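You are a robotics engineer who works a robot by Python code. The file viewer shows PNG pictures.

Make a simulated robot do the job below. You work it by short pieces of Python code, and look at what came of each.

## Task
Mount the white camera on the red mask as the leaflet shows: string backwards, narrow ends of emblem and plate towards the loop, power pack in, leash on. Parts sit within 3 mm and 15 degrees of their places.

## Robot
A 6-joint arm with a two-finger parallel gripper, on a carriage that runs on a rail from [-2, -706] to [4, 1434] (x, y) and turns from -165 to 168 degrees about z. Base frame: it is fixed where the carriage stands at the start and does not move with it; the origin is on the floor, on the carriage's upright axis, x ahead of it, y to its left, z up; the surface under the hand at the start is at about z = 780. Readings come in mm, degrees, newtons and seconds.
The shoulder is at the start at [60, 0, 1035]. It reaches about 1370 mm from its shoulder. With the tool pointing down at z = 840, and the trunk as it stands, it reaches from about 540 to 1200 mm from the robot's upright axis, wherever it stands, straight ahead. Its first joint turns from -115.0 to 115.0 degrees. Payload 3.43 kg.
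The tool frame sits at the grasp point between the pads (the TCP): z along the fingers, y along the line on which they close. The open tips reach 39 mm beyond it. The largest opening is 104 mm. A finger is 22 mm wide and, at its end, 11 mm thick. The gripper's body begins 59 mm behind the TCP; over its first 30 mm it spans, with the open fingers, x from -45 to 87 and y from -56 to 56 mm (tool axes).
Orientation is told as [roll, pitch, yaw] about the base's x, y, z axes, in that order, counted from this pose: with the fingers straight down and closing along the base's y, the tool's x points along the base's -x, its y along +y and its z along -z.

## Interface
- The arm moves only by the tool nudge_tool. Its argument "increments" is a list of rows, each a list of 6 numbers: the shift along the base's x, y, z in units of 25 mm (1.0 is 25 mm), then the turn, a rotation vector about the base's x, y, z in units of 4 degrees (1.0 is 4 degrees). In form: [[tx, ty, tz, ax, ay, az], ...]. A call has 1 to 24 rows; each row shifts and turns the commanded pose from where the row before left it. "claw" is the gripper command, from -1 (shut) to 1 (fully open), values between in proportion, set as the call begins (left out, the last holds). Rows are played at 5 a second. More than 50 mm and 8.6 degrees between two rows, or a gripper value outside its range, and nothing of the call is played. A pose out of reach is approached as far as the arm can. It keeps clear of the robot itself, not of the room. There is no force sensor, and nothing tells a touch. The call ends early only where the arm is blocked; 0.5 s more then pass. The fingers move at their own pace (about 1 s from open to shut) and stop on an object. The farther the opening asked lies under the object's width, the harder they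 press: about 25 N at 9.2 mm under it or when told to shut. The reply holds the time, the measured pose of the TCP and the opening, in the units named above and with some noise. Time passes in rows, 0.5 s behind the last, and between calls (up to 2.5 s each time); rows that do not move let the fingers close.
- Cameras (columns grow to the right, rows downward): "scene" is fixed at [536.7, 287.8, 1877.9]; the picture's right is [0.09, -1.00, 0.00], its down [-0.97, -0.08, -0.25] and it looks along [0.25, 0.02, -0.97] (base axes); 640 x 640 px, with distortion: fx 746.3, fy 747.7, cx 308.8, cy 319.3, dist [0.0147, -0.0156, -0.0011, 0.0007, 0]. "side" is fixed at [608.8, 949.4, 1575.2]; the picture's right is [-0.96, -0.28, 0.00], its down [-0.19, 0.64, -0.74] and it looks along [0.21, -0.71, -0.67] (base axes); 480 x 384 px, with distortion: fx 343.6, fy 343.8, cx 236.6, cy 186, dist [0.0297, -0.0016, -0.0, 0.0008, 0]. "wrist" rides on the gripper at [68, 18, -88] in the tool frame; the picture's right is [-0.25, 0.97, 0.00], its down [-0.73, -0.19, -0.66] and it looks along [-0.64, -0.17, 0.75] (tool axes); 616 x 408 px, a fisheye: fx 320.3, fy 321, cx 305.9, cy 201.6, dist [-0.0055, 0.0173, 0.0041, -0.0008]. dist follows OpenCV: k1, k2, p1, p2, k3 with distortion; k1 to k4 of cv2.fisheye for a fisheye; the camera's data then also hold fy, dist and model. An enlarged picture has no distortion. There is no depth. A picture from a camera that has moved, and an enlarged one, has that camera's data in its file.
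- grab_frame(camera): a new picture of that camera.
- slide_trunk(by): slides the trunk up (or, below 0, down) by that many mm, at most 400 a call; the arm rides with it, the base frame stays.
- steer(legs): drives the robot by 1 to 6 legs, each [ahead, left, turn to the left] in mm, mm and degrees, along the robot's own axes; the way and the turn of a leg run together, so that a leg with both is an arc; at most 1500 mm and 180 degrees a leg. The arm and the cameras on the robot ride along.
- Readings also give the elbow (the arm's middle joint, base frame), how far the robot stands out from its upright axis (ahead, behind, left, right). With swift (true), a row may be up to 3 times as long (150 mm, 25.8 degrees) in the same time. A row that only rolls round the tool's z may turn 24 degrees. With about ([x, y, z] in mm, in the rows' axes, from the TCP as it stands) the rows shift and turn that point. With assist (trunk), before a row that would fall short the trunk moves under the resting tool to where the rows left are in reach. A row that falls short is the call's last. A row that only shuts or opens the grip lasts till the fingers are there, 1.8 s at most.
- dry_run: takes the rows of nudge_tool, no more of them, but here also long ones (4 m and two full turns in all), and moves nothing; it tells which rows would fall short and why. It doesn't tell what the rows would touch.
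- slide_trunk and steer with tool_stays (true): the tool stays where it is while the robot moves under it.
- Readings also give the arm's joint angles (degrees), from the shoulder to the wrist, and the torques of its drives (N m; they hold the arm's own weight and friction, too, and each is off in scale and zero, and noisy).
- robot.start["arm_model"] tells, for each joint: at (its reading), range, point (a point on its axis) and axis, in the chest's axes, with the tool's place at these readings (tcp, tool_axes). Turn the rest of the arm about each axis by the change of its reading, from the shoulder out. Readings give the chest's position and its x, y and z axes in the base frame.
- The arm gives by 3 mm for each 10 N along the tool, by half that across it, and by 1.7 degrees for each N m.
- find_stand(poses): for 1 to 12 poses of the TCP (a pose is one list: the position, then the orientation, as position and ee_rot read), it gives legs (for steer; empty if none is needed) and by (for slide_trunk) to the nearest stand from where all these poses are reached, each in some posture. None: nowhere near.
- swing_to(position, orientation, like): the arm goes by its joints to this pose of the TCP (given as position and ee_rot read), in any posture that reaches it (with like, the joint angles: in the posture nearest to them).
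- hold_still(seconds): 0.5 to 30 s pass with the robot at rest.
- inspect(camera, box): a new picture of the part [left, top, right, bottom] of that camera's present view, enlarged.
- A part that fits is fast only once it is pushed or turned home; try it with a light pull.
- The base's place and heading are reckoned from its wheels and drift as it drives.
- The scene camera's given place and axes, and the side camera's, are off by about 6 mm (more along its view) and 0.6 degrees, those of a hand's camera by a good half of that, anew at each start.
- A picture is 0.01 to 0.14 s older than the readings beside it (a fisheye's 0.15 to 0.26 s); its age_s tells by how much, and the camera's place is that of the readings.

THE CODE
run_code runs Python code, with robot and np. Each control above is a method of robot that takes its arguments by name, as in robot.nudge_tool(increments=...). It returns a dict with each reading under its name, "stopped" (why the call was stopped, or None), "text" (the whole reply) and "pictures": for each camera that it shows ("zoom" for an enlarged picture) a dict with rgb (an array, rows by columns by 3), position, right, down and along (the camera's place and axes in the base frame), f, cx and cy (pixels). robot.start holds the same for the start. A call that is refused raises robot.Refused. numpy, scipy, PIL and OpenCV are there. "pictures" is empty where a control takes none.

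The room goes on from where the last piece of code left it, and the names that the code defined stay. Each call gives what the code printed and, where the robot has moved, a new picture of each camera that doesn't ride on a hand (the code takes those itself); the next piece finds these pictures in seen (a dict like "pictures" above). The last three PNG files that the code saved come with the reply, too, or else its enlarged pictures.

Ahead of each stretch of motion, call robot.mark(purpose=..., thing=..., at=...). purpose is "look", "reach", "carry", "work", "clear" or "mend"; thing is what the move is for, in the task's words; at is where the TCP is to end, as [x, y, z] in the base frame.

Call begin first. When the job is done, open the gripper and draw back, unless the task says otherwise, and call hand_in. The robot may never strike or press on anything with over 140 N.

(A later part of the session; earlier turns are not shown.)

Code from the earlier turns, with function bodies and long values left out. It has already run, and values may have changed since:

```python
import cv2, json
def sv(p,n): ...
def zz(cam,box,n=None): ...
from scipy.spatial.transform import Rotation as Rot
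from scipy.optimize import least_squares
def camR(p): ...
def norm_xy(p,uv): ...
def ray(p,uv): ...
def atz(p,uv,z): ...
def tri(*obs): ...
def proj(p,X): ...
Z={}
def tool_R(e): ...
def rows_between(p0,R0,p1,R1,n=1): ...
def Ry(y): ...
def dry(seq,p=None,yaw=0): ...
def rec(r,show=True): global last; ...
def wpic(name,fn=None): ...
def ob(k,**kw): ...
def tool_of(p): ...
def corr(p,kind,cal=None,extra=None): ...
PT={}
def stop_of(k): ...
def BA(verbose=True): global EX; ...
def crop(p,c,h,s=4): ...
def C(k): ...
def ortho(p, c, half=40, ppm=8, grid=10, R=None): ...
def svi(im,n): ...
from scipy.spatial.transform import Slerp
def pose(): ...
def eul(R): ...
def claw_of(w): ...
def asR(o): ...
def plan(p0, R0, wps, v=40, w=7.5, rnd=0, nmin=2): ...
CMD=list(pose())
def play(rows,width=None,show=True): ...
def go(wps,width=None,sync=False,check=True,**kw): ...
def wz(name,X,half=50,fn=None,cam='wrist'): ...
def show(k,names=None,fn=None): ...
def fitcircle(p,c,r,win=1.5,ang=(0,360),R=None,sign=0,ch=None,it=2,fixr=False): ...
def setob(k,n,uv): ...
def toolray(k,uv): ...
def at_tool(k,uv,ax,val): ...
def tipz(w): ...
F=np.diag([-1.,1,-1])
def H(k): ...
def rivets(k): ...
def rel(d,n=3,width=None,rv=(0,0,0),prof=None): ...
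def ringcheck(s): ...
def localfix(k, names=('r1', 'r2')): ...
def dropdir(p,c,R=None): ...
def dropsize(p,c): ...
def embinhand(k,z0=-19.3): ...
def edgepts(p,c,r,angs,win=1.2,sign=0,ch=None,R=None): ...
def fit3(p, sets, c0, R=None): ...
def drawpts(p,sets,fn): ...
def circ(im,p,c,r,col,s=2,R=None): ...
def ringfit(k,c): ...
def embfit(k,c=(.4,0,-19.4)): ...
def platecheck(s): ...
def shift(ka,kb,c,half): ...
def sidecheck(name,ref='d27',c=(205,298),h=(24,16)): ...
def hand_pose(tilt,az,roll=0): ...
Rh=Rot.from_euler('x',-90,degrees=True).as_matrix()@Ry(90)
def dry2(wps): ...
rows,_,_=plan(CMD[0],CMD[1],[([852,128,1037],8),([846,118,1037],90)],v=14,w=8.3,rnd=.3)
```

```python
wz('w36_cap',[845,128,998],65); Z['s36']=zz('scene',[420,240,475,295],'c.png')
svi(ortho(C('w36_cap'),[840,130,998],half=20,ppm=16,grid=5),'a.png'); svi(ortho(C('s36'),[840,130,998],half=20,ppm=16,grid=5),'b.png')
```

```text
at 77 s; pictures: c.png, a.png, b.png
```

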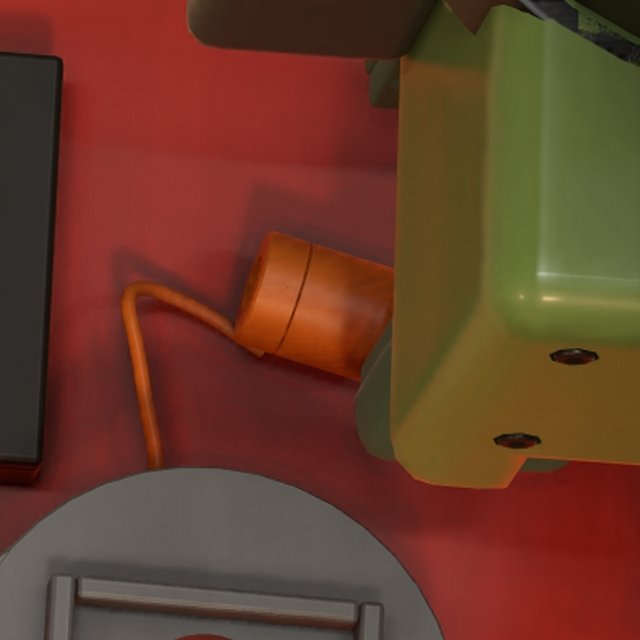

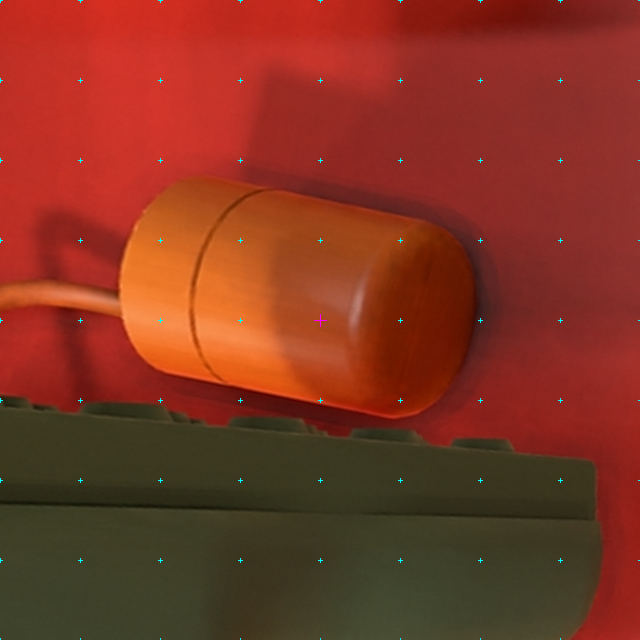

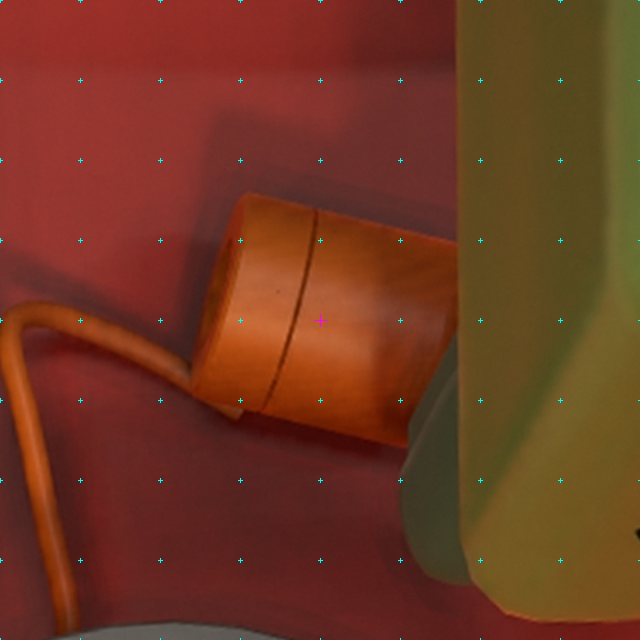

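```python
Z['w36_pl']=zz('wrist',[370,95,500,240]); Z['w36_riv']=zz('wrist',[280,190,360,260])
print('rivet',fitcircle(C('w36_riv'),PT['r1'],2,win=1.5,sign=-1)[0]-PT['r1'])
for k in['w36_pl','s30']: print(k,fitcircle(C(k),[790.2,142.1,1014.7],8,win=1.5))
print(fitcircle(C('w36_pl'),[790.2,142.1,1014.7],25.92,win=2,ang=(120,260)))
svi(ortho(C('w36_pl'),[790.2,142.1,1014.7],half=32,ppm=10),'a.png'); svi(ortho(C('w36_riv'),PT['r1'],half=20,ppm=16,grid=5),'b.png'); svi(ortho(C('s30'),[790.2,142.1,1014.7],half=32,ppm=10),'c.png')
```

```text
rivet [ 0.59 -1.33  0.  ]
w36_pl (array([ 790.82,  141.86, 1014.7 ]), np.float64(8.044485310116022), 0.006756071729462576)
s30 (array([ 789.76,  142.05, 1014.7 ]), np.float64(7.944855857863114), 0.01249339826436735)
(array([ 791.18,  141.73, 1014.7 ]), np.float64(26.53469604681609), 0.008319781539189108)
at 77 s; pictures: a.png, b.png, c.png
```

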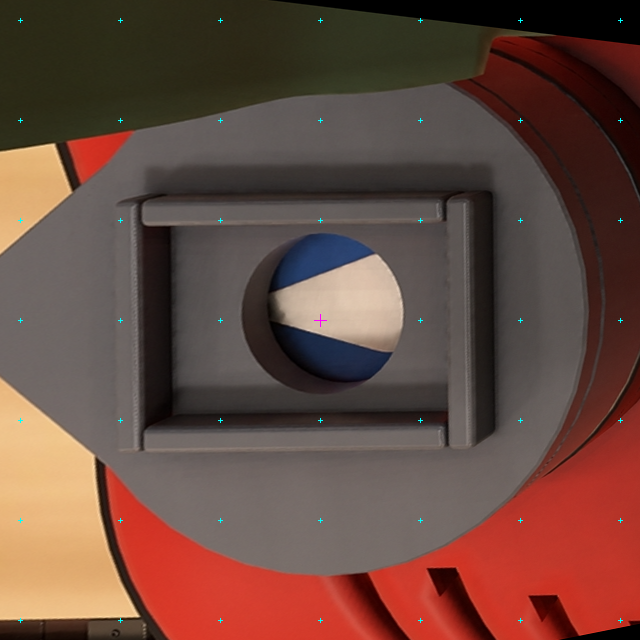

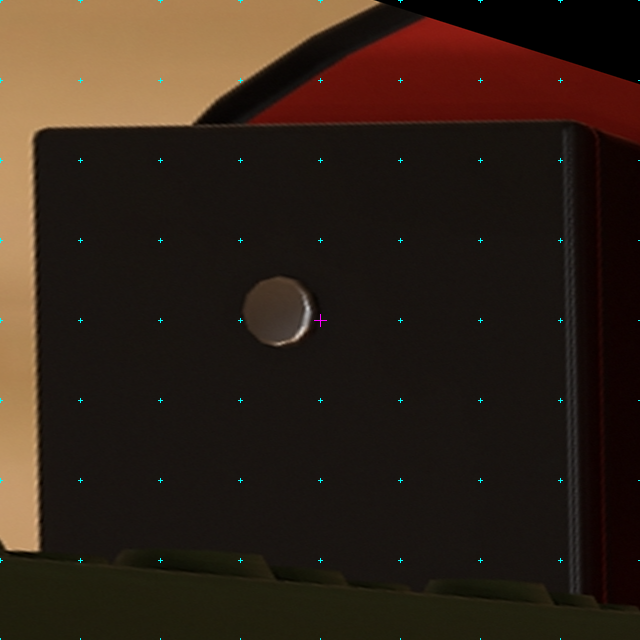

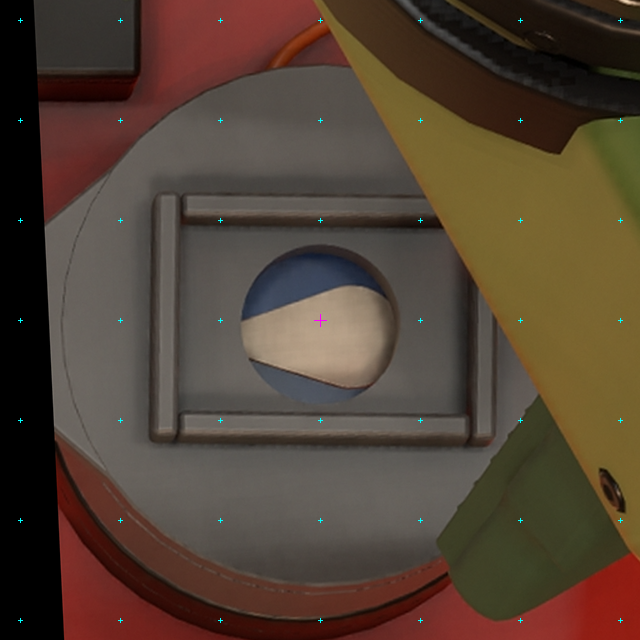

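```python
Z['s36b']=zz('scene',[395,245,475,335],'a.png')
print('scene hole',fitcircle(C('s36b'),[790.2,142.1,1014.7],8,win=1.5), 'riv',[fitcircle(C('s36b'),PT[n],2,win=1,sign=-1)[0]-PT[n] for n in('r1','r2')])
print('side',sidecheck('d36',c=(205,298)),shift('d27','d36',(228,200),(60,40)),shift('d27','d36',(63,273),(20,14)))
p=C('w35'); svi(ortho(p,[815,150,1000],half=55,ppm=6),'b.png'); svi(ortho(C('s36b'),[815,150,1000],half=55,ppm=6),'c.png')
```

```text
scene hole (array([ 789.72,  142.02, 1014.7 ]), np.float64(7.962790735063722), 0.03184543705092846) riv [array([ 0.02, -0.03,  0.  ]), array([0.04, 0.03, 0.  ])]
side [0.19 0.02] (array([228.12, 199.71], dtype=float32), 0.8671005368232727) (array([ 63.1, 273.1], dtype=float32), 0.9784052968025208)
at 77 s; pictures: a.png, b.png, c.png
```

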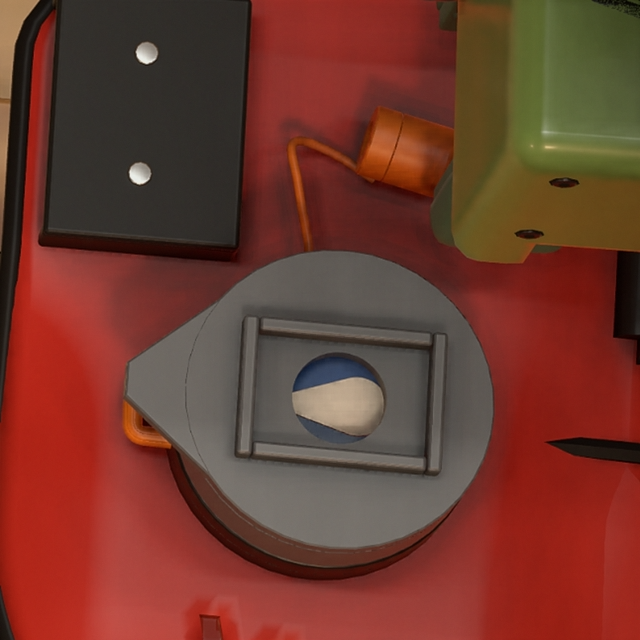

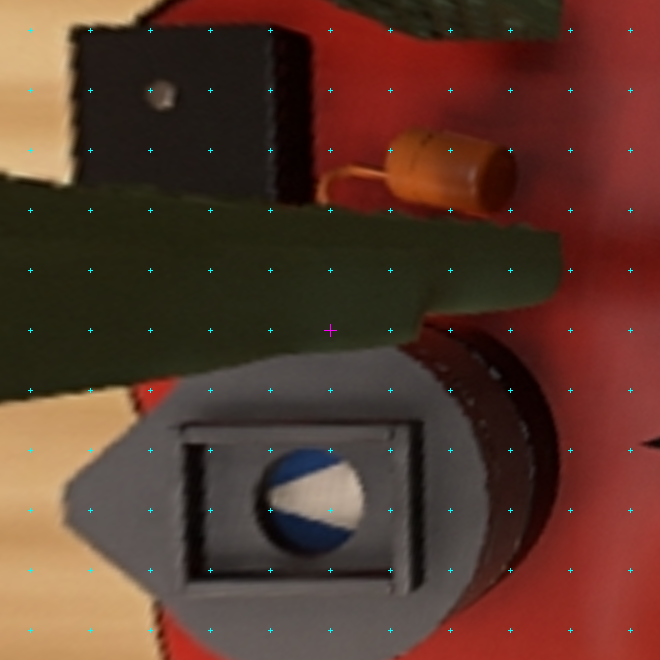

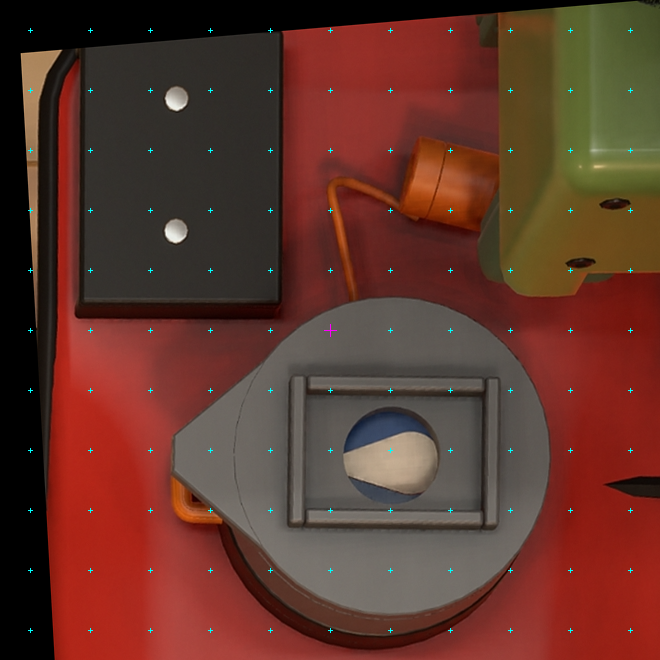

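```python
import inspect as _i
PT['hole']=np.array([790.2,142.1,1014.0])
def holefit(k,z=1014.0,ang=(0,360)):
    p=C(k); c=np.array([790.2,142.1,z]); return fitcircle(p,c,7.95,win=1.2,ang=ang)
for k,ang in [('s36b',(0,360)),('w36_pl',(0,360)),('w30_st',(0,360)),('w31_pl',(0,360)),('d36',(0,360))]:
    c,r,e=holefit(k,1014.0 if k!='w36_pl' else 1014.7,ang); print(k,c,r,e)
    if abs(r-7.95)<.2: setob(k,'hole',proj(C(k),c)[0])
setob('w36_riv','r1',proj(C('w36_riv'),fitcircle(C('w36_riv'),PT['r1']+[.55,2.7,0],2.05,win=.7,sign=-1)[0])[0])
for k in['s36b','w30_riv','d36']:
    for n in('r1','r2'): setob(k,n,proj(C(k),fitcircle(C(k),PT[n],2,win=1,sign=-1)[0])[0])
_ls=least_squares
import types
src_sig=[.3,.3,.3,.05,.05,.05]
BA.__code__=BA.__code__.replace(co_consts=tuple((c.replace(co_consts=tuple((.7,.7,.7,.07,.07,.07) if x==(.3,.3,.3,.05,.05,.05) else x for x in c.co_consts)) if isinstance(c,types.CodeType) else c) for c in BA.__code__.co_consts))
BA()
```

```text
s36b [ 789.93  141.91 1014.  ] 7.969486428724581 0.031081410193676717
w36_pl [ 790.82  141.86 1014.7 ] 8.044209994749917 0.007826215594922914
w30_st [ 790.08  141.88 1014.  ] 7.9573126982069855 0.006286109775953896
w31_pl [ 788.8   142.58 1014.  ] 7.911205667521385 0.04290542314983625
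d36 [ 790.13  142.59 1014.  ] 7.827347271880505 0.11127493488801932
cost 15.7 n 114
s [ 6.18  2.6   3.07 -0.    0.38  0.03]
d [-1.57  1.22  4.14 -0.4  -0.1   0.43]
w [ 2.01  0.91  4.12  0.05 -0.25 -0.07]
sd w [0.41 0.47 0.54 0.16 0.14 0.1 ]
w0 [-0.24  0.85  0.04  0.    0.    0.01]
w1 [ 0.39  0.46  0.09 -0.02 -0.04  0.06]
w2 [ 0.06  0.11  0.03  0.02  0.01 -0.04]
w30 [-0.57  0.53 -0.16  0.02  0.01 -0.  ]
w31 [ 1.37 -0.14 -0.06 -0.   -0.02  0.01]
w36 [-0.25 -0.28 -0.63 -0.03  0.02 -0.01]
w6 [-0.1   0.46 -0.16  0.01  0.    0.  ]
w7 [-0.43 -0.51 -0.06 -0.01  0.01 -0.  ]
w8 [ 0.38 -0.24  0.48 -0.01 -0.01  0.  ]
FL [900.86 212.93 795.52] [0.8  0.69 1.16]
NL [691.65 213.56 794.71] [0.75 0.84 2.05]
NR [691.02 -12.01 792.76] [1.   1.51 2.88]
btn [702.66 577.69 824.66] [0.65 0.69 1.02]
cap [692.96 504.22 794.62] [0.6  0.68 1.28]
clamp [786.67 212.67 825.82] [0.67 0.66 1.95]
emb [906.97 311.72 788.88] [0.85 0.7  1.19]
g2 [680.07 581.39 822.74] [0.64 0.7  0.94]
hole [ 790.27  142.19 1013.35] [0.33 0.35 0.63]
pin [631.17 589.34 792.4 ] [0.68 0.74 1.01]
r1 [ 853.22  176.35 1001.18] [0.33 0.36 0.61]
r2 [ 831.26  176.39 1001.05] [0.3  0.35 0.63]
ring [698.45 437.16 792.71] [0.5  0.55 0.92]
stud [790.39 142.75 995.48] [0.34 0.39 0.67]
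[('d_mask', 'FL', np.float64(0.9)), ('d_parts', 'pin', np.float64(0.7)), ('d1_hand', (-11, -52.7, 39), np.float64(0.7))]
at 77 s; pictures: none, as the robot has not moved
```

```python
def cyl_overlay(p,c,a,r,L,s=1,col=(0,255,0),im=None,rings=(0,4.4,None)):
    # c: centre of the hole face, a: towards the closed end
    a=np.array(a,float); a/=np.linalg.norm(a); u=np.cross(a,[0,0,1.]); u=u/np.linalg.norm(u) if np.linalg.norm(u)>.1 else np.array([1.,0,0]); u=u-a*(u@a); u/=np.linalg.norm(u); R=np.c_[u,np.cross(a,u),a]
    if im is None: im=cv2.resize(p['rgb'],None,fx=s,fy=s,interpolation=cv2.INTER_CUBIC)
    for h in rings: circ(im,p,np.array(c)+a*(L if h is None else h),r,col,s,R)
    return im
a=np.array([np.cos(np.radians(258.5)),np.sin(np.radians(258.5)),0])
ims=[]
for k in['w36_cap','s36']:
    im=cyl_overlay(C(k),[841.6,137.4,998.7],a,6.0,15.1); ims.append(im)
svi(ims[0],'a.png'); svi(ims[1],'b.png')
svi(np.hstack([ortho(C(k),[840,130,998.7],half=15,ppm=14,grid=5) for k in['w36_cap','s36']]),'c.png')
print(pose()[0]+EX['w36'][:3])
```

```text
[ 844.94  116.1  1037.32]
at 77 s; pictures: a.png, b.png, c.png
```

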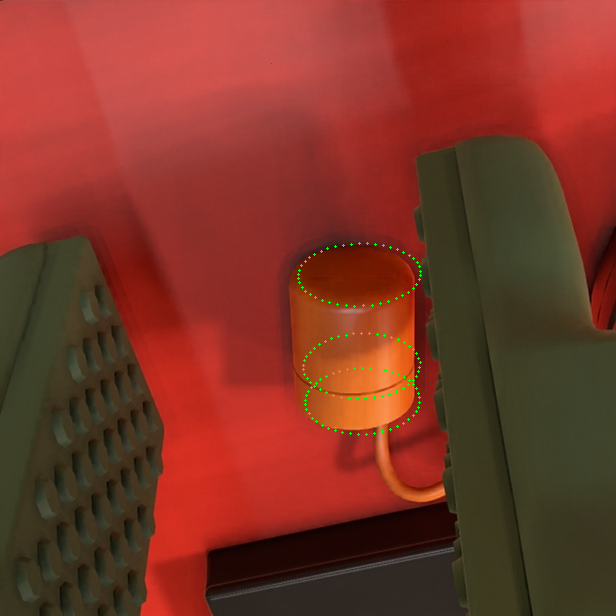

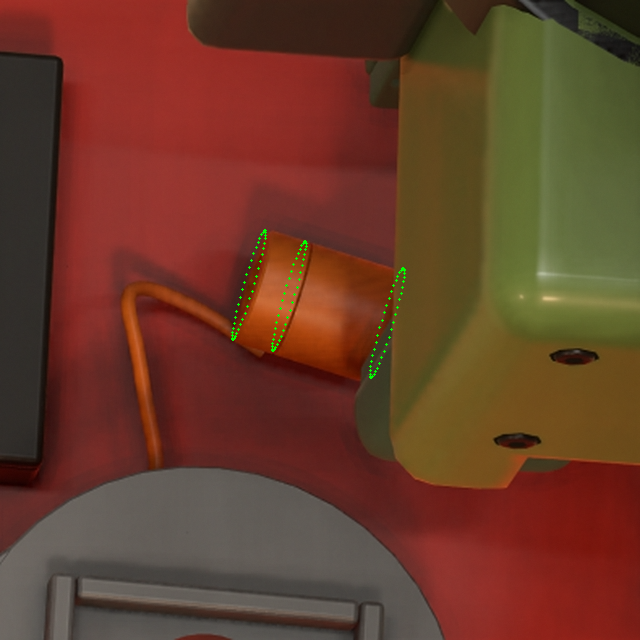

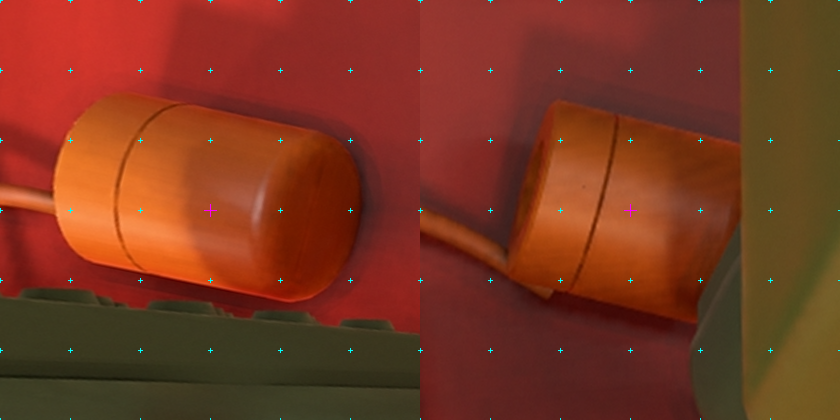

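```python
c0=CMD[0].copy()
go([(c0+[-6.9,1.7,-9],77.8),(c0+[-6.9,1.7,-20.4],77.8)],width=21,v=7,w=6)
wz('w37_cap',[840,128,998],65,'a.png'); svi(ortho(H('w37_cap'),[0,0,-18.5],half=22,ppm=14,grid=5),'b.png')
```

```text
5 rows
t 78.0 pos [836.8, 117.3, 1017.4] rot [0.5, 0.3, 78.0] w 21.0 stop None 
  q [18.3, 37.7, 0.0, 102.2, -0.2, 40.7, -71.1] tq [1.67, -54.89, 0.61, -10.48, 0.15, -0.08, -0.44]
  cam-pose [ 838.76  118.28 1017.05] [ 0.44  0.09 77.96] lag(cmd-is) [ 0.34  1.42 -0.45] [-0.   -0.45 -0.16]
at 78 s; pictures: scene, side, a.png, b.png
```

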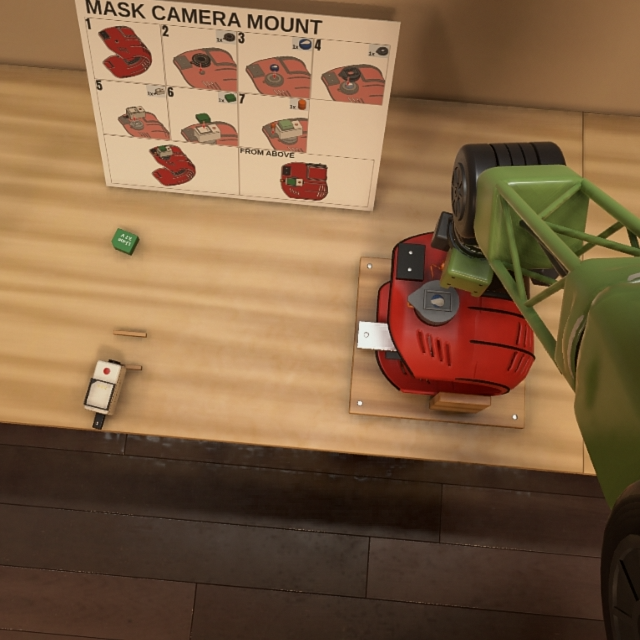

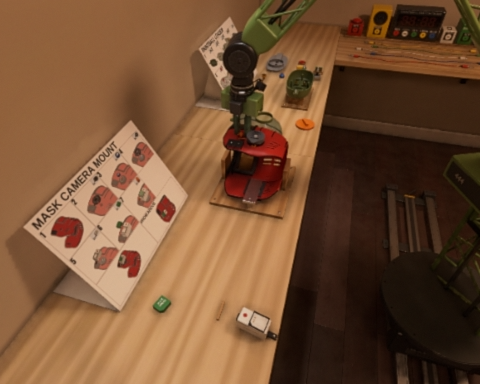

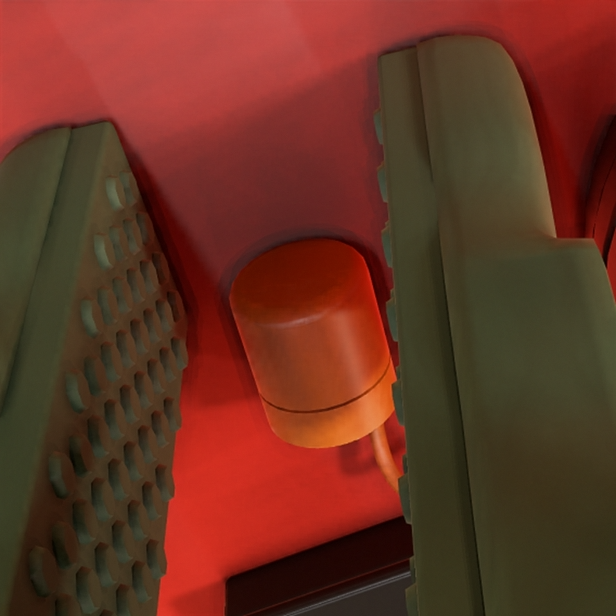

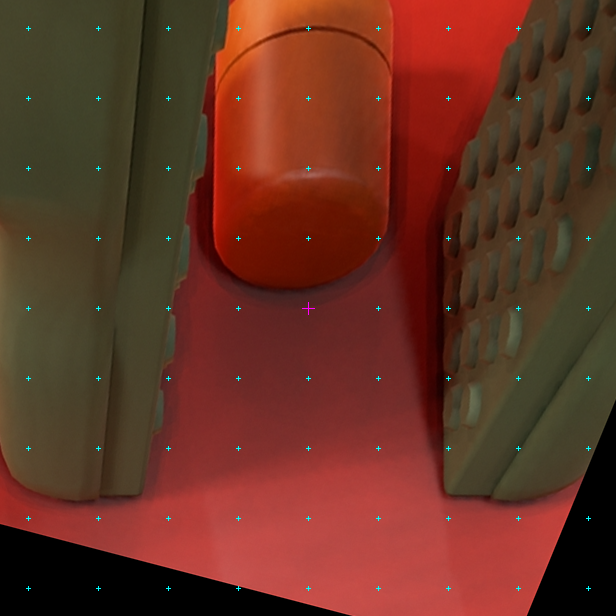

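```python
play([[0]*6],width=0)
wz('w38_cap',[840,128,998],65); p=H('w38_cap')
svi(cyl_overlay(p,[20.3,0,-18.5],[-1,0,0],6.0,15.1),'a.png'); svi(ortho(p,[5,0,-18.5],half=22,ppm=14,grid=5),'b.png')
```

```text
t 78.8 pos [838.5, 116.4, 1016.4] rot [0.5, 0.3, 78.0] w 12.1 stop None 
  q [18.3, 37.7, 0.0, 102.2, -0.2, 40.7, -71.2] tq [1.09, -55.85, 0.99, -10.37, 0.21, 0.1, -0.41]
  cam-pose [ 837.92  117.93 1015.8 ] [ 0.44  0.14 77.81] lag(cmd-is) [1.18 1.77 0.8 ] [ 0.04 -0.46 -0.01]
at 79 s; pictures: scene, side, a.png, b.png
```

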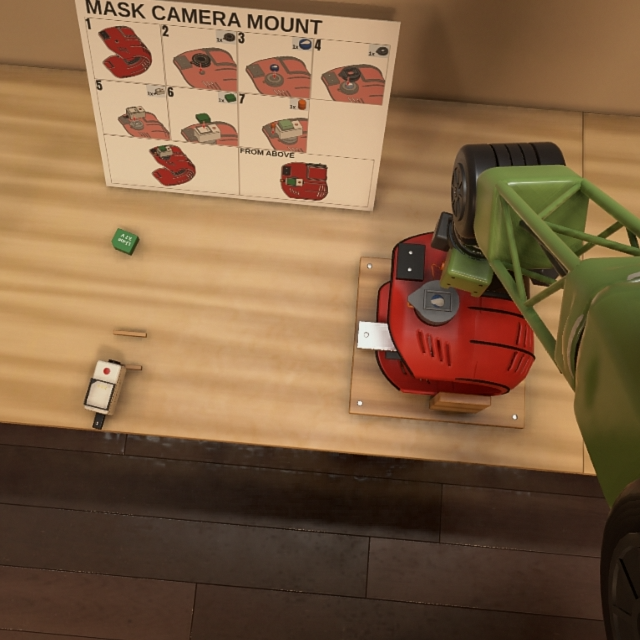

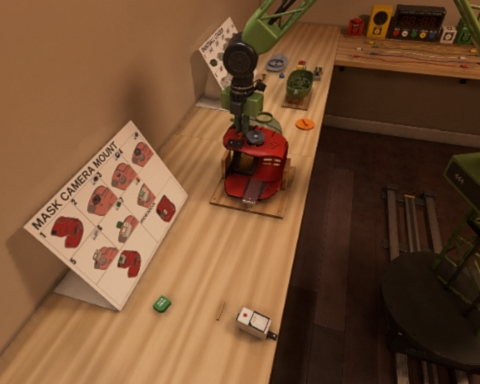

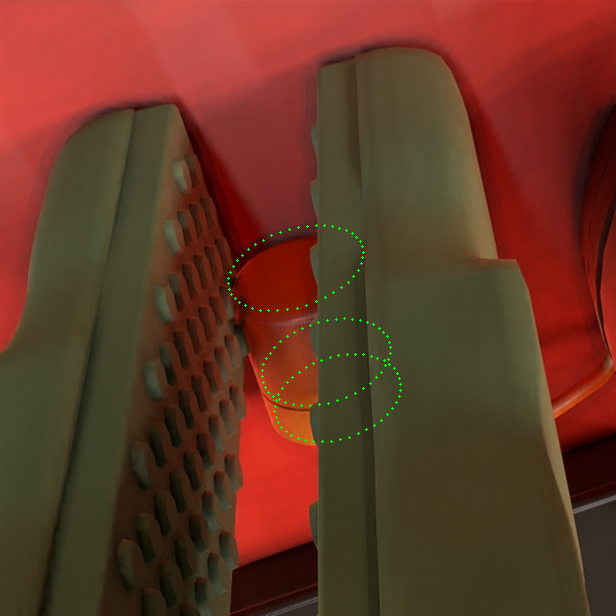

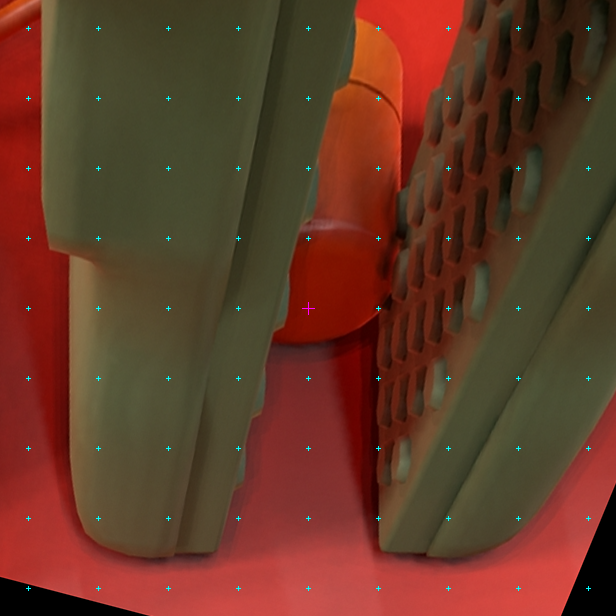

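```python
def go_about(h,wps,width=None,**kw):
    # h: a point in the hand frame; wps: its places and the tool's orientations
    h=np.array(h,float); p0=CMD[0]+CMD[1]@F@h
    _,ps,Rr=plan(p0,CMD[1],wps,**kw); T=[p-R@F@h for p,R in zip(ps,Rr)]
    rows=[[float(x) for x in np.r_[(T[i+1]-T[i])/25,Rot.from_matrix(Rr[i+1]@Rr[i].T).as_rotvec(degrees=True)/4]] for i in range(len(T)-1)]
    d=robot.dry_run(increments=rows[:24])['text']
    if 'every row' not in d: raise Exception(d)
    print(len(rows),'rows'); return play(rows,width)
import warnings; warnings.filterwarnings('ignore')
def Rp(pitch,yaw=90): return Rot.from_euler('x',-pitch,degrees=True).as_matrix()@Ry(yaw)
hcap=np.array([20.7,0,-18.3])
robot.mark(purpose='mend',thing='emblem',at=[790.3,160.5,1029.5])
go_about(hcap,[([843,140,1023],Rp(14,80)),([817,144,1028],Rp(55,86)),([791.3,143.5,1023],Rp(90,90))],v=14,w=7,rnd=.6)
wpic('w39','a.png'); t,R=pose(); print(t+R@F@hcap); wz('w39_cap',t+R@F@hcap,90,'b.png'); Z['s39']=zz('scene',[395,265,475,345],'c.png')
```

```text
15 rows
t 82.2 pos [790.0, 159.5, 1044.3] rot [127.3, 89.7, -143.1] w 12.1 stop None 
  q [-0.3, 51.1, 0.0, 102.0, -66.9, 101.5, -24.9] tq [2.31, -63.65, 0.85, -6.8, -0.39, 1.41, -0.44]
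  cam-pose [ 791.16  160.24 1043.34] [ 117.14   89.66 -153.12] lag(cmd-is) [0.14 1.56 0.36] [ 0.15 -0.3   0.25]
[ 790.99  141.94 1022.31]
at 83 s; pictures: scene, side, a.png, b.png, c.png
```

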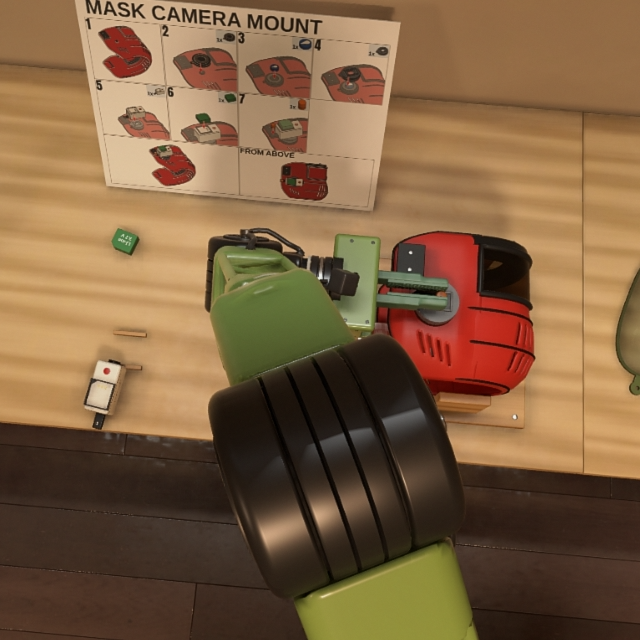

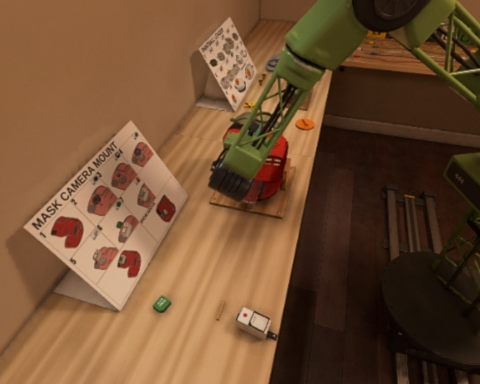

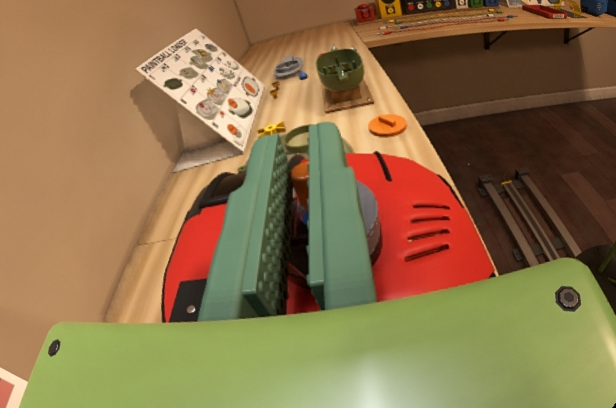

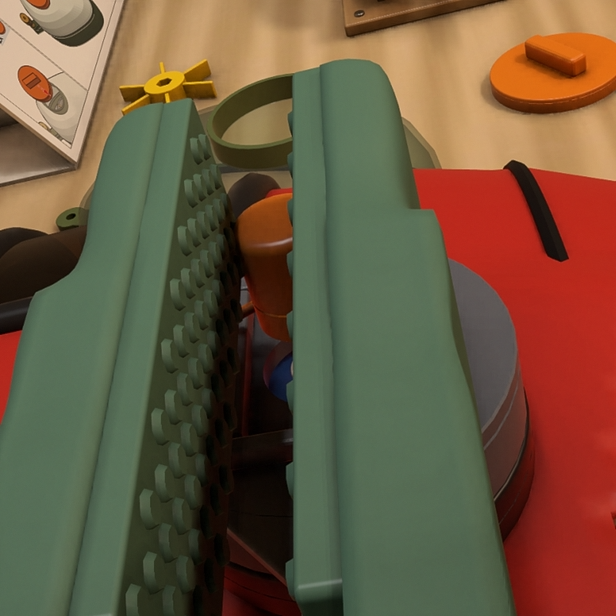

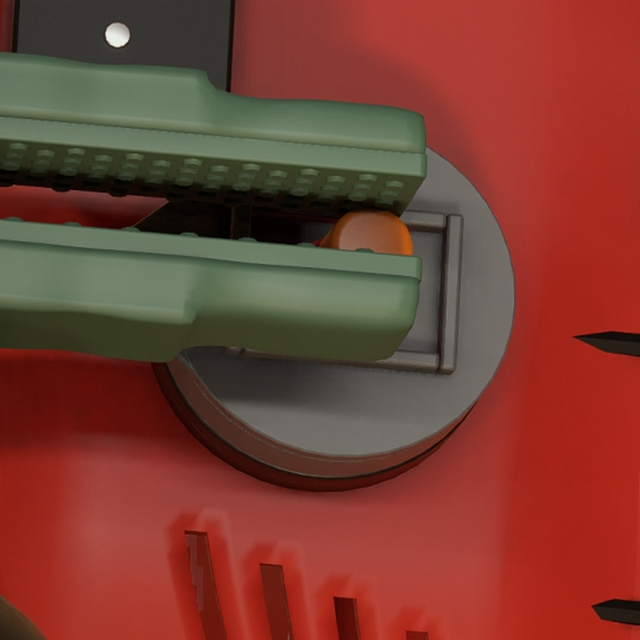

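```python
t,R=pose(); c=t+R@F@hcap; a=-(R@F)[:,0]; print(c,a)
Z['s39b']=zz('scene',[420,280,460,320]); Z['w39b']=zz('wrist',[270,150,340,235])
for k,fn in(('s39b','a.png'),('w39b','b.png')):
    p=C(k); im=cyl_overlay(p,c,a,6.0,15.0,rings=(0,4.2,13.8)); circ(im,p,PT['hole'],8,(0,255,255),1); svi(im,fn)
p=C('w39'); im=cv2.resize(p['rgb'],None,fx=2,fy=2,interpolation=cv2.INTER_CUBIC); circ(im,p,PT['hole'],25.9,(0,255,255),2); circ(im,p,PT['r1'],2,(0,255,255),2); svi(im[200:700,300:900],'c.png')
```

```text
[ 791.14  141.93 1022.21] [0.01 0.   1.  ]
at 86 s; pictures: a.png, b.png, c.png
```

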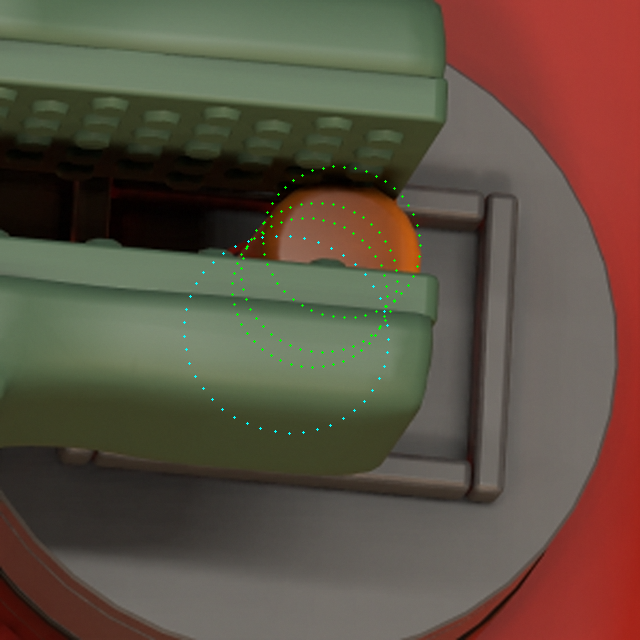

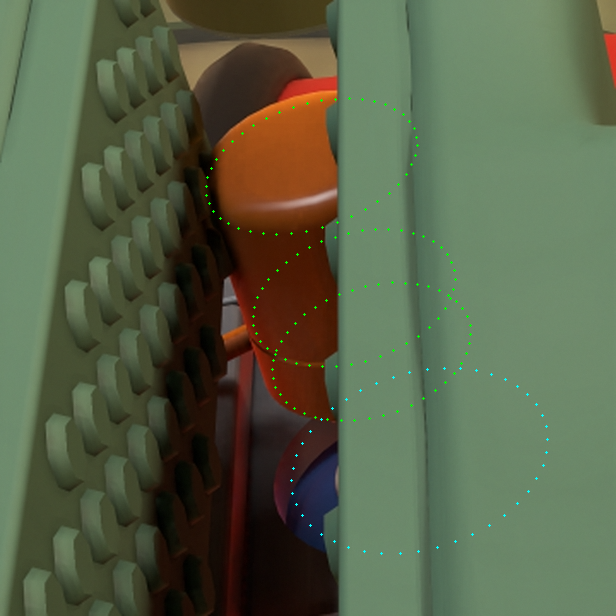

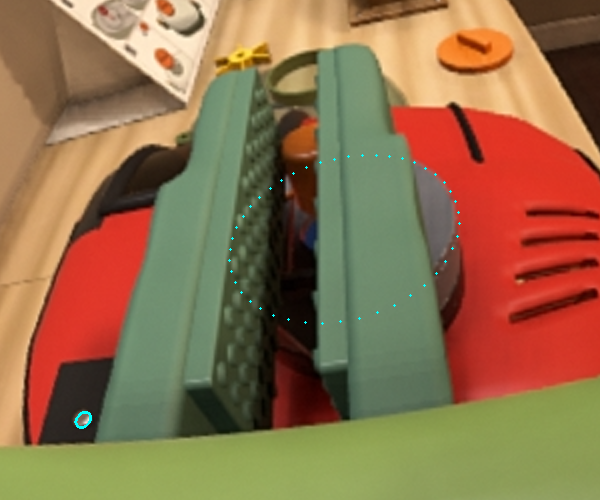

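```python
play([[.2/25,.2/25,-4/25,0,0,0],[0,0,-5/25,0,0,0],[0,0,-3.5/25,0,0,0],[0,0,-2.8/25,0,0,0],[0]*6])
def capview(s):
    t,R=pose(); c=t+R@F@hcap; a=-(R@F)[:,0]; print('cap face',c)
    Z['s'+s]=zz('scene',[420,280,460,320]); Z['w'+s+'b']=zz('wrist',[270,150,340,235])
    for k,fn in(('s'+s,'a.png'),('w'+s+'b','b.png')):
        p=C(k); im=cyl_overlay(p,c,a,6.0,15.0,rings=(0,4.2,13.8)); circ(im,p,PT['hole'],8,(0,255,255),1); svi(im,fn)
capview('40')
```

```text
t 89.1 pos [791.0, 159.2, 1030.2] rot [152.0, 89.3, -118.3] w 12.1 stop None 
  q [-0.3, 52.2, 0.0, 102.0, -66.9, 101.4, -24.0] tq [2.26, -56.21, 0.07, -4.45, 1.01, -0.89, -0.48]
  cam-pose [ 790.53  160.42 1029.84] [ 144.01   89.39 -126.28] lag(cmd-is) [ 0.97  1.58 -1.44] [ 0.49 -0.36  0.29]
cap face [ 790.31  141.94 1009.21]
at 89 s; pictures: scene, side, a.png, b.png
```

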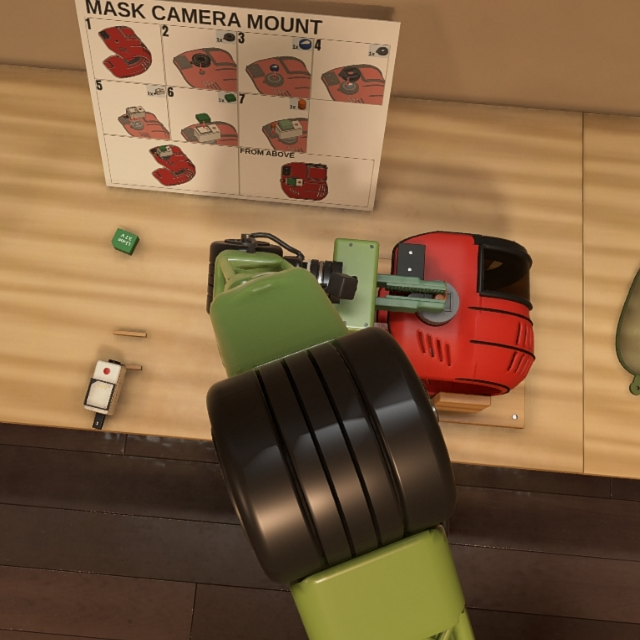

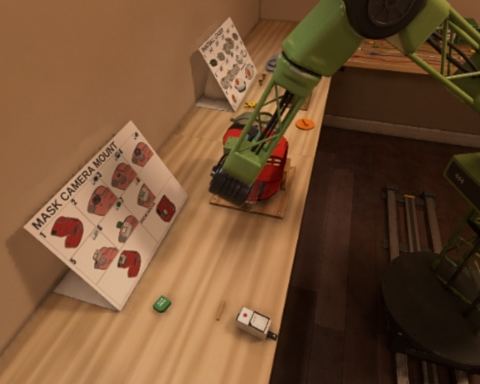

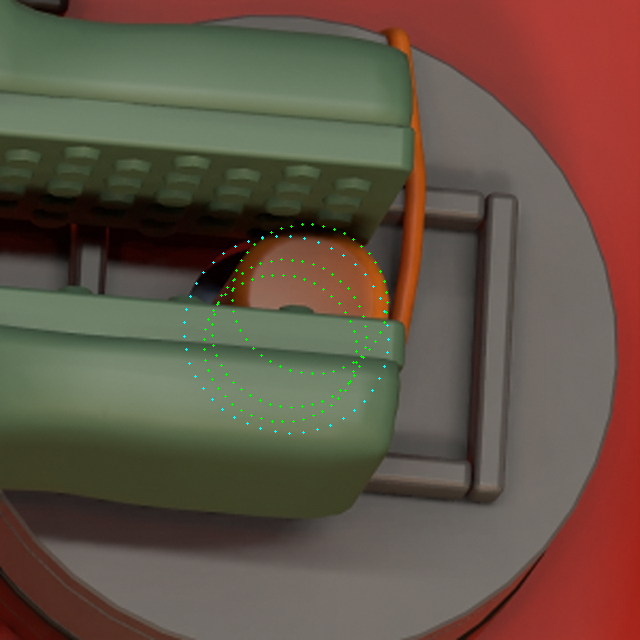

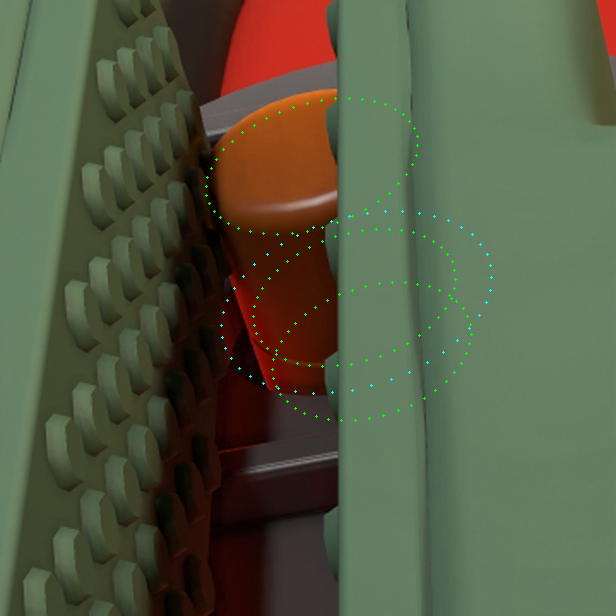

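```python
play([[0,0,-1.3/25,0,0,0],[0]*6,[0]*6])
robot.mark(purpose='mend',thing='leash cap',at=[842.2,186.8,1021])
go_about(hcap,[([791.5,143.7,1023],Rp(90)),([828,162,1021],Rp(90)),([843,170,1012],Rp(90)),([843,170,1000.6],Rp(90))],v=10,rnd=.45)
t,R=pose(); c=t+R@F@hcap; print(c); Z['s41']=zz('scene',[385,235,465,315],'a.png'); wz('w41',c,75); p=C('w41'); im=cyl_overlay(p,c,-(R@F)[:,0],6.0,15.0,rings=(0,4.2,13.8)); circ(im,p,PT['r1'],2,(0,255,255),1); circ(im,p,PT['r2'],2,(0,255,255),1); svi(im,'b.png')
```

```text
t 91.1 pos [790.8, 159.3, 1030.2] rot [167.0, 89.2, -103.2] w 12.1 stop None 
  q [-0.3, 52.2, 0.0, 102.0, -67.0, 101.5, -23.8] tq [1.33, -52.3, 1.35, -2.69, 2.15, -1.83, -0.47]
  cam-pose [ 789.85  161.24 1028.44] [ 161.37   89.31 -108.89] lag(cmd-is) [ 1.65  0.76 -1.34] [ 0.66 -0.22  0.25]
11 rows
t 93.7 pos [840.5, 186.4, 1021.0] rot [121.3, 89.4, -149.1] w 12.1 stop None 
  q [-0.5, 55.4, 0.0, 93.3, -67.6, 103.3, -29.1] tq [2.14, -65.55, 1.11, -7.37, -0.35, 1.12, -0.5]
  cam-pose [ 841.5   188.17 1019.34] [ 118.65   89.48 -151.77] lag(cmd-is) [1.5  0.13 1.96] [ 0.25 -0.46  0.43]
[841.2  169.78 998.72]
at 94 s; pictures: scene, side, a.png, b.png
```

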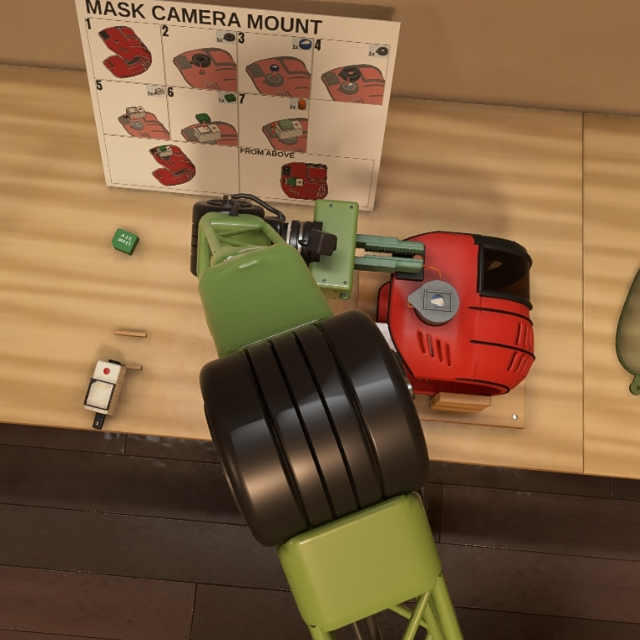

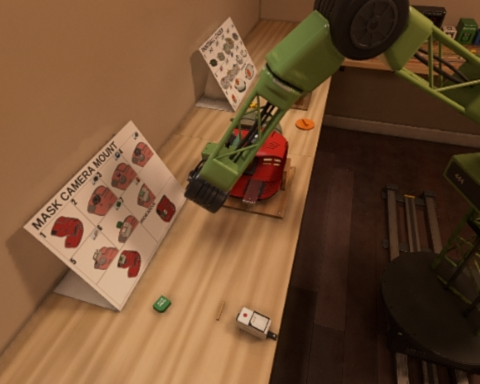

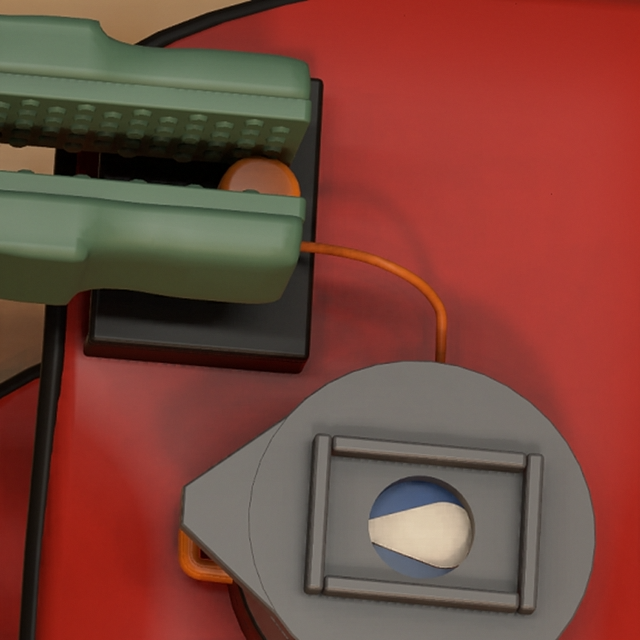

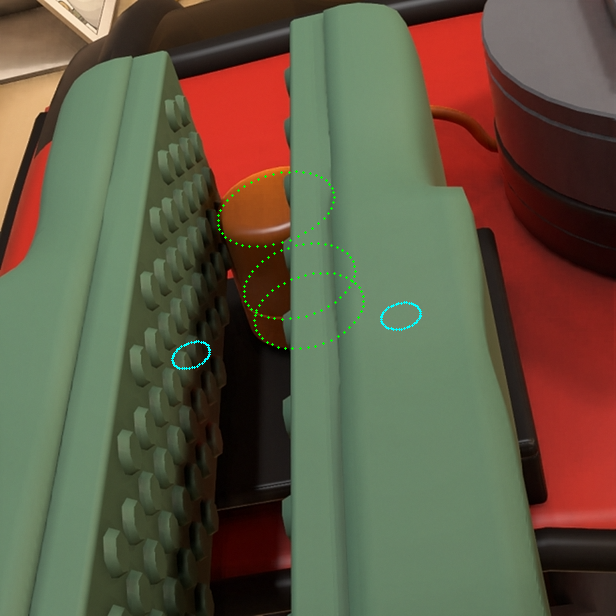

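```python
Z['s_cam2']=zz('scene',[70,350,140,435],'a.png')
cs={'FL':[('s_cam',(199,243)),('d_cam',(192,205)),('w2_cam',(284,410)),('w20_cam',(133,87)),('w1_parts',(466,310))],
    'FR':[('s_cam',(352,279)),('d_cam',(235,111)),('w20_cam',(236,379))],
    'BR':[('s_cam',(305,447)),('d_cam',(343,163)),('w2_cam',(413,140)),('w1_parts',(484,173))],
    'BL':[('s_cam',(149,412)),('d_cam',(305,259)),('w2_cam',(514,261)),('w1_parts',(546,209))]}
BAY={}
for n,o in cs.items():
    BAY[n],e=tri(*[(C(k),uv) for k,uv in o]); print(n,BAY[n],e)
ex=(BAY['FL']+BAY['FR']-BAY['BL']-BAY['BR'])/2; ey=(BAY['FL']+BAY['BL']-BAY['FR']-BAY['BR'])/2
print(np.linalg.norm(ex),np.linalg.norm(ey),'yaw',np.degrees(np.arctan2(ex[1],ex[0])),'pitch up',np.degrees(np.arcsin(ex[2]/np.linalg.norm(ex))),'roll',np.degrees(np.arcsin(ey[2]/np.linalg.norm(ey))))
sv(Z['w1_cam'],'b.png')
# the camera's two long sides, seen square on
yw=np.radians(-9.3); ax=np.array([np.cos(yw),np.sin(yw),0]); ay=np.array([-np.sin(yw),np.cos(yw),0]); az=np.array([0,0,1.])
mid=sum(BAY.values())/4; print(mid)
c=mid+ax*5; c[2]=805
svi(np.vstack([ortho(C('d_cam'),c+ay*17,half=55,ppm=7,R=np.c_[az,ax,ay])[170:600],ortho(C('w2_cam'),c-ay*17,half=55,ppm=7,R=np.c_[az,ax,ay])[170:600]]),'c.png')
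```

```text
FL [690.52 596.94 826.88] [0.3, 0.5, 0.3, 1.1, 0.3]
FR [685.06 562.25 826.83] [0.4, 0.8, 0.9]
BR [647.64 568.76 823.49] [0.8, 0.4, 0.3, 0.2]
BL [652.78 603.27 824.04] [0.1, 0.5, 0.2, 0.4]
38.25128246517431 35.00501034595326 yaw -9.695088027280816 pitch up 4.6346765883380865 roll 0.48799901182215
[669.   582.8  825.31]
at 94 s; pictures: a.png, b.png, c.png
```

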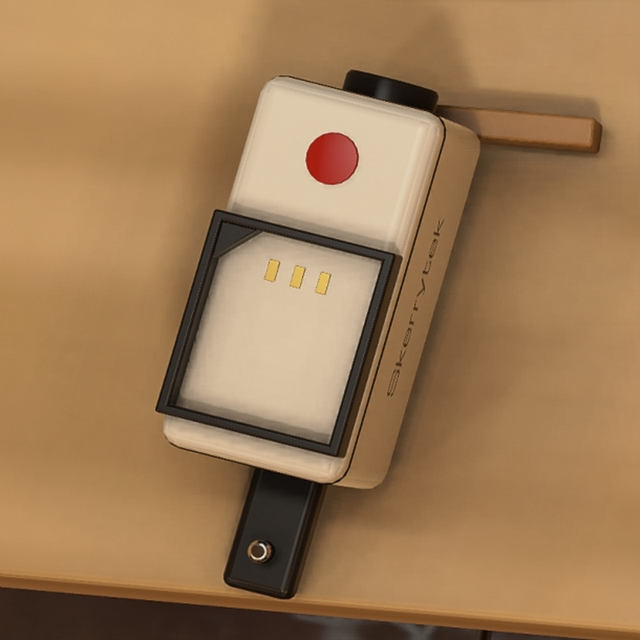

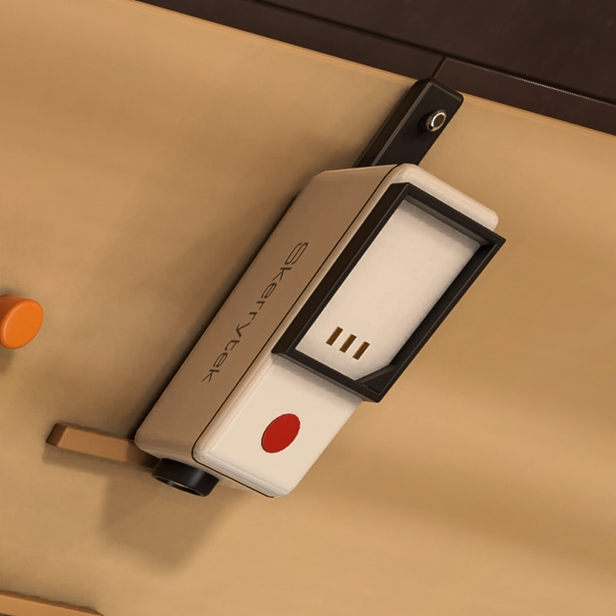

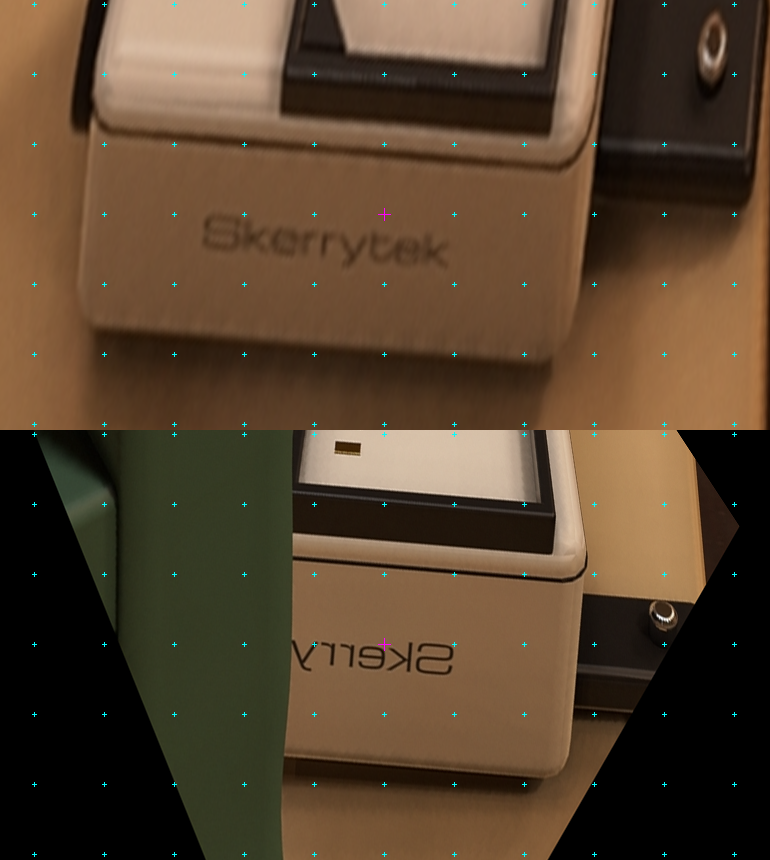

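```python
robot.mark(purpose='clear',thing='leash cap',at=[842,205,1036])
play([[0]*6,[0,5/25,1/25,0,0,0],[0,9/25,7/25,0,0,0]],width=21)
Z['s42']=zz('scene',[385,235,465,315],'a.png')
RC=Rot.from_euler('ZY',[-9.6,-4.5],degrees=True).as_matrix()   # the white camera's axes
Rg=RC@F
body=mid+RC@[10,0,-5]
print(body)
def mix(Ra,Rb,f): return Slerp([0,1],Rot.from_matrix([Ra,Rb]))(f).as_matrix()
robot.mark(purpose='reach',thing='white camera',at=list(body+RC@[0,0,8]))
Rs=CMD[1]
go([([830,250,1062],mix(Rs,Rg,.12)),([740,450,1020],mix(Rs,Rg,.62)),(body+RC@[0,0,95],mix(Rs,Rg,.97)),(body+RC@[1,1,58],Rg)],width=54,v=40,w=8,rnd=.8)
wpic('w43','b.png'); Z['s43']=zz('scene',[385,235,475,335],'c.png')
```

```text
t 95.0 pos [841.7, 199.0, 1027.9] rot [113.2, 89.6, -157.3] w 21.2 stop None 
  q [-1.3, 55.1, 0.0, 92.4, -67.1, 104.1, -30.1] tq [1.69, -67.21, 0.62, -8.37, -0.42, 1.29, -0.38]
  cam-pose [ 840.    200.99 1029.51] [ 111.2    89.58 -159.21] lag(cmd-is) [ 3.    1.31 -0.21] [ 0.15 -0.4   0.41]
[679.22 581.08 821.11]
18 rows
t 99.1 pos [673.1, 581.3, 877.5] rot [0.2, -4.5, -9.2] w 54.3 stop None 
  q [-17.8, 48.0, 0.0, 101.0, -7.2, 28.3, 58.4] tq [2.78, -60.91, 0.5, -8.15, 0.05, -0.18, -0.49]
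  cam-pose [673.18 582.23 879.71] [ 0.24 -4.69 -9.39] lag(cmd-is) [ 2.7   0.42 -0.69] [-0.2   0.23 -0.23]
at 99 s; pictures: scene, side, a.png, b.png, c.png
```

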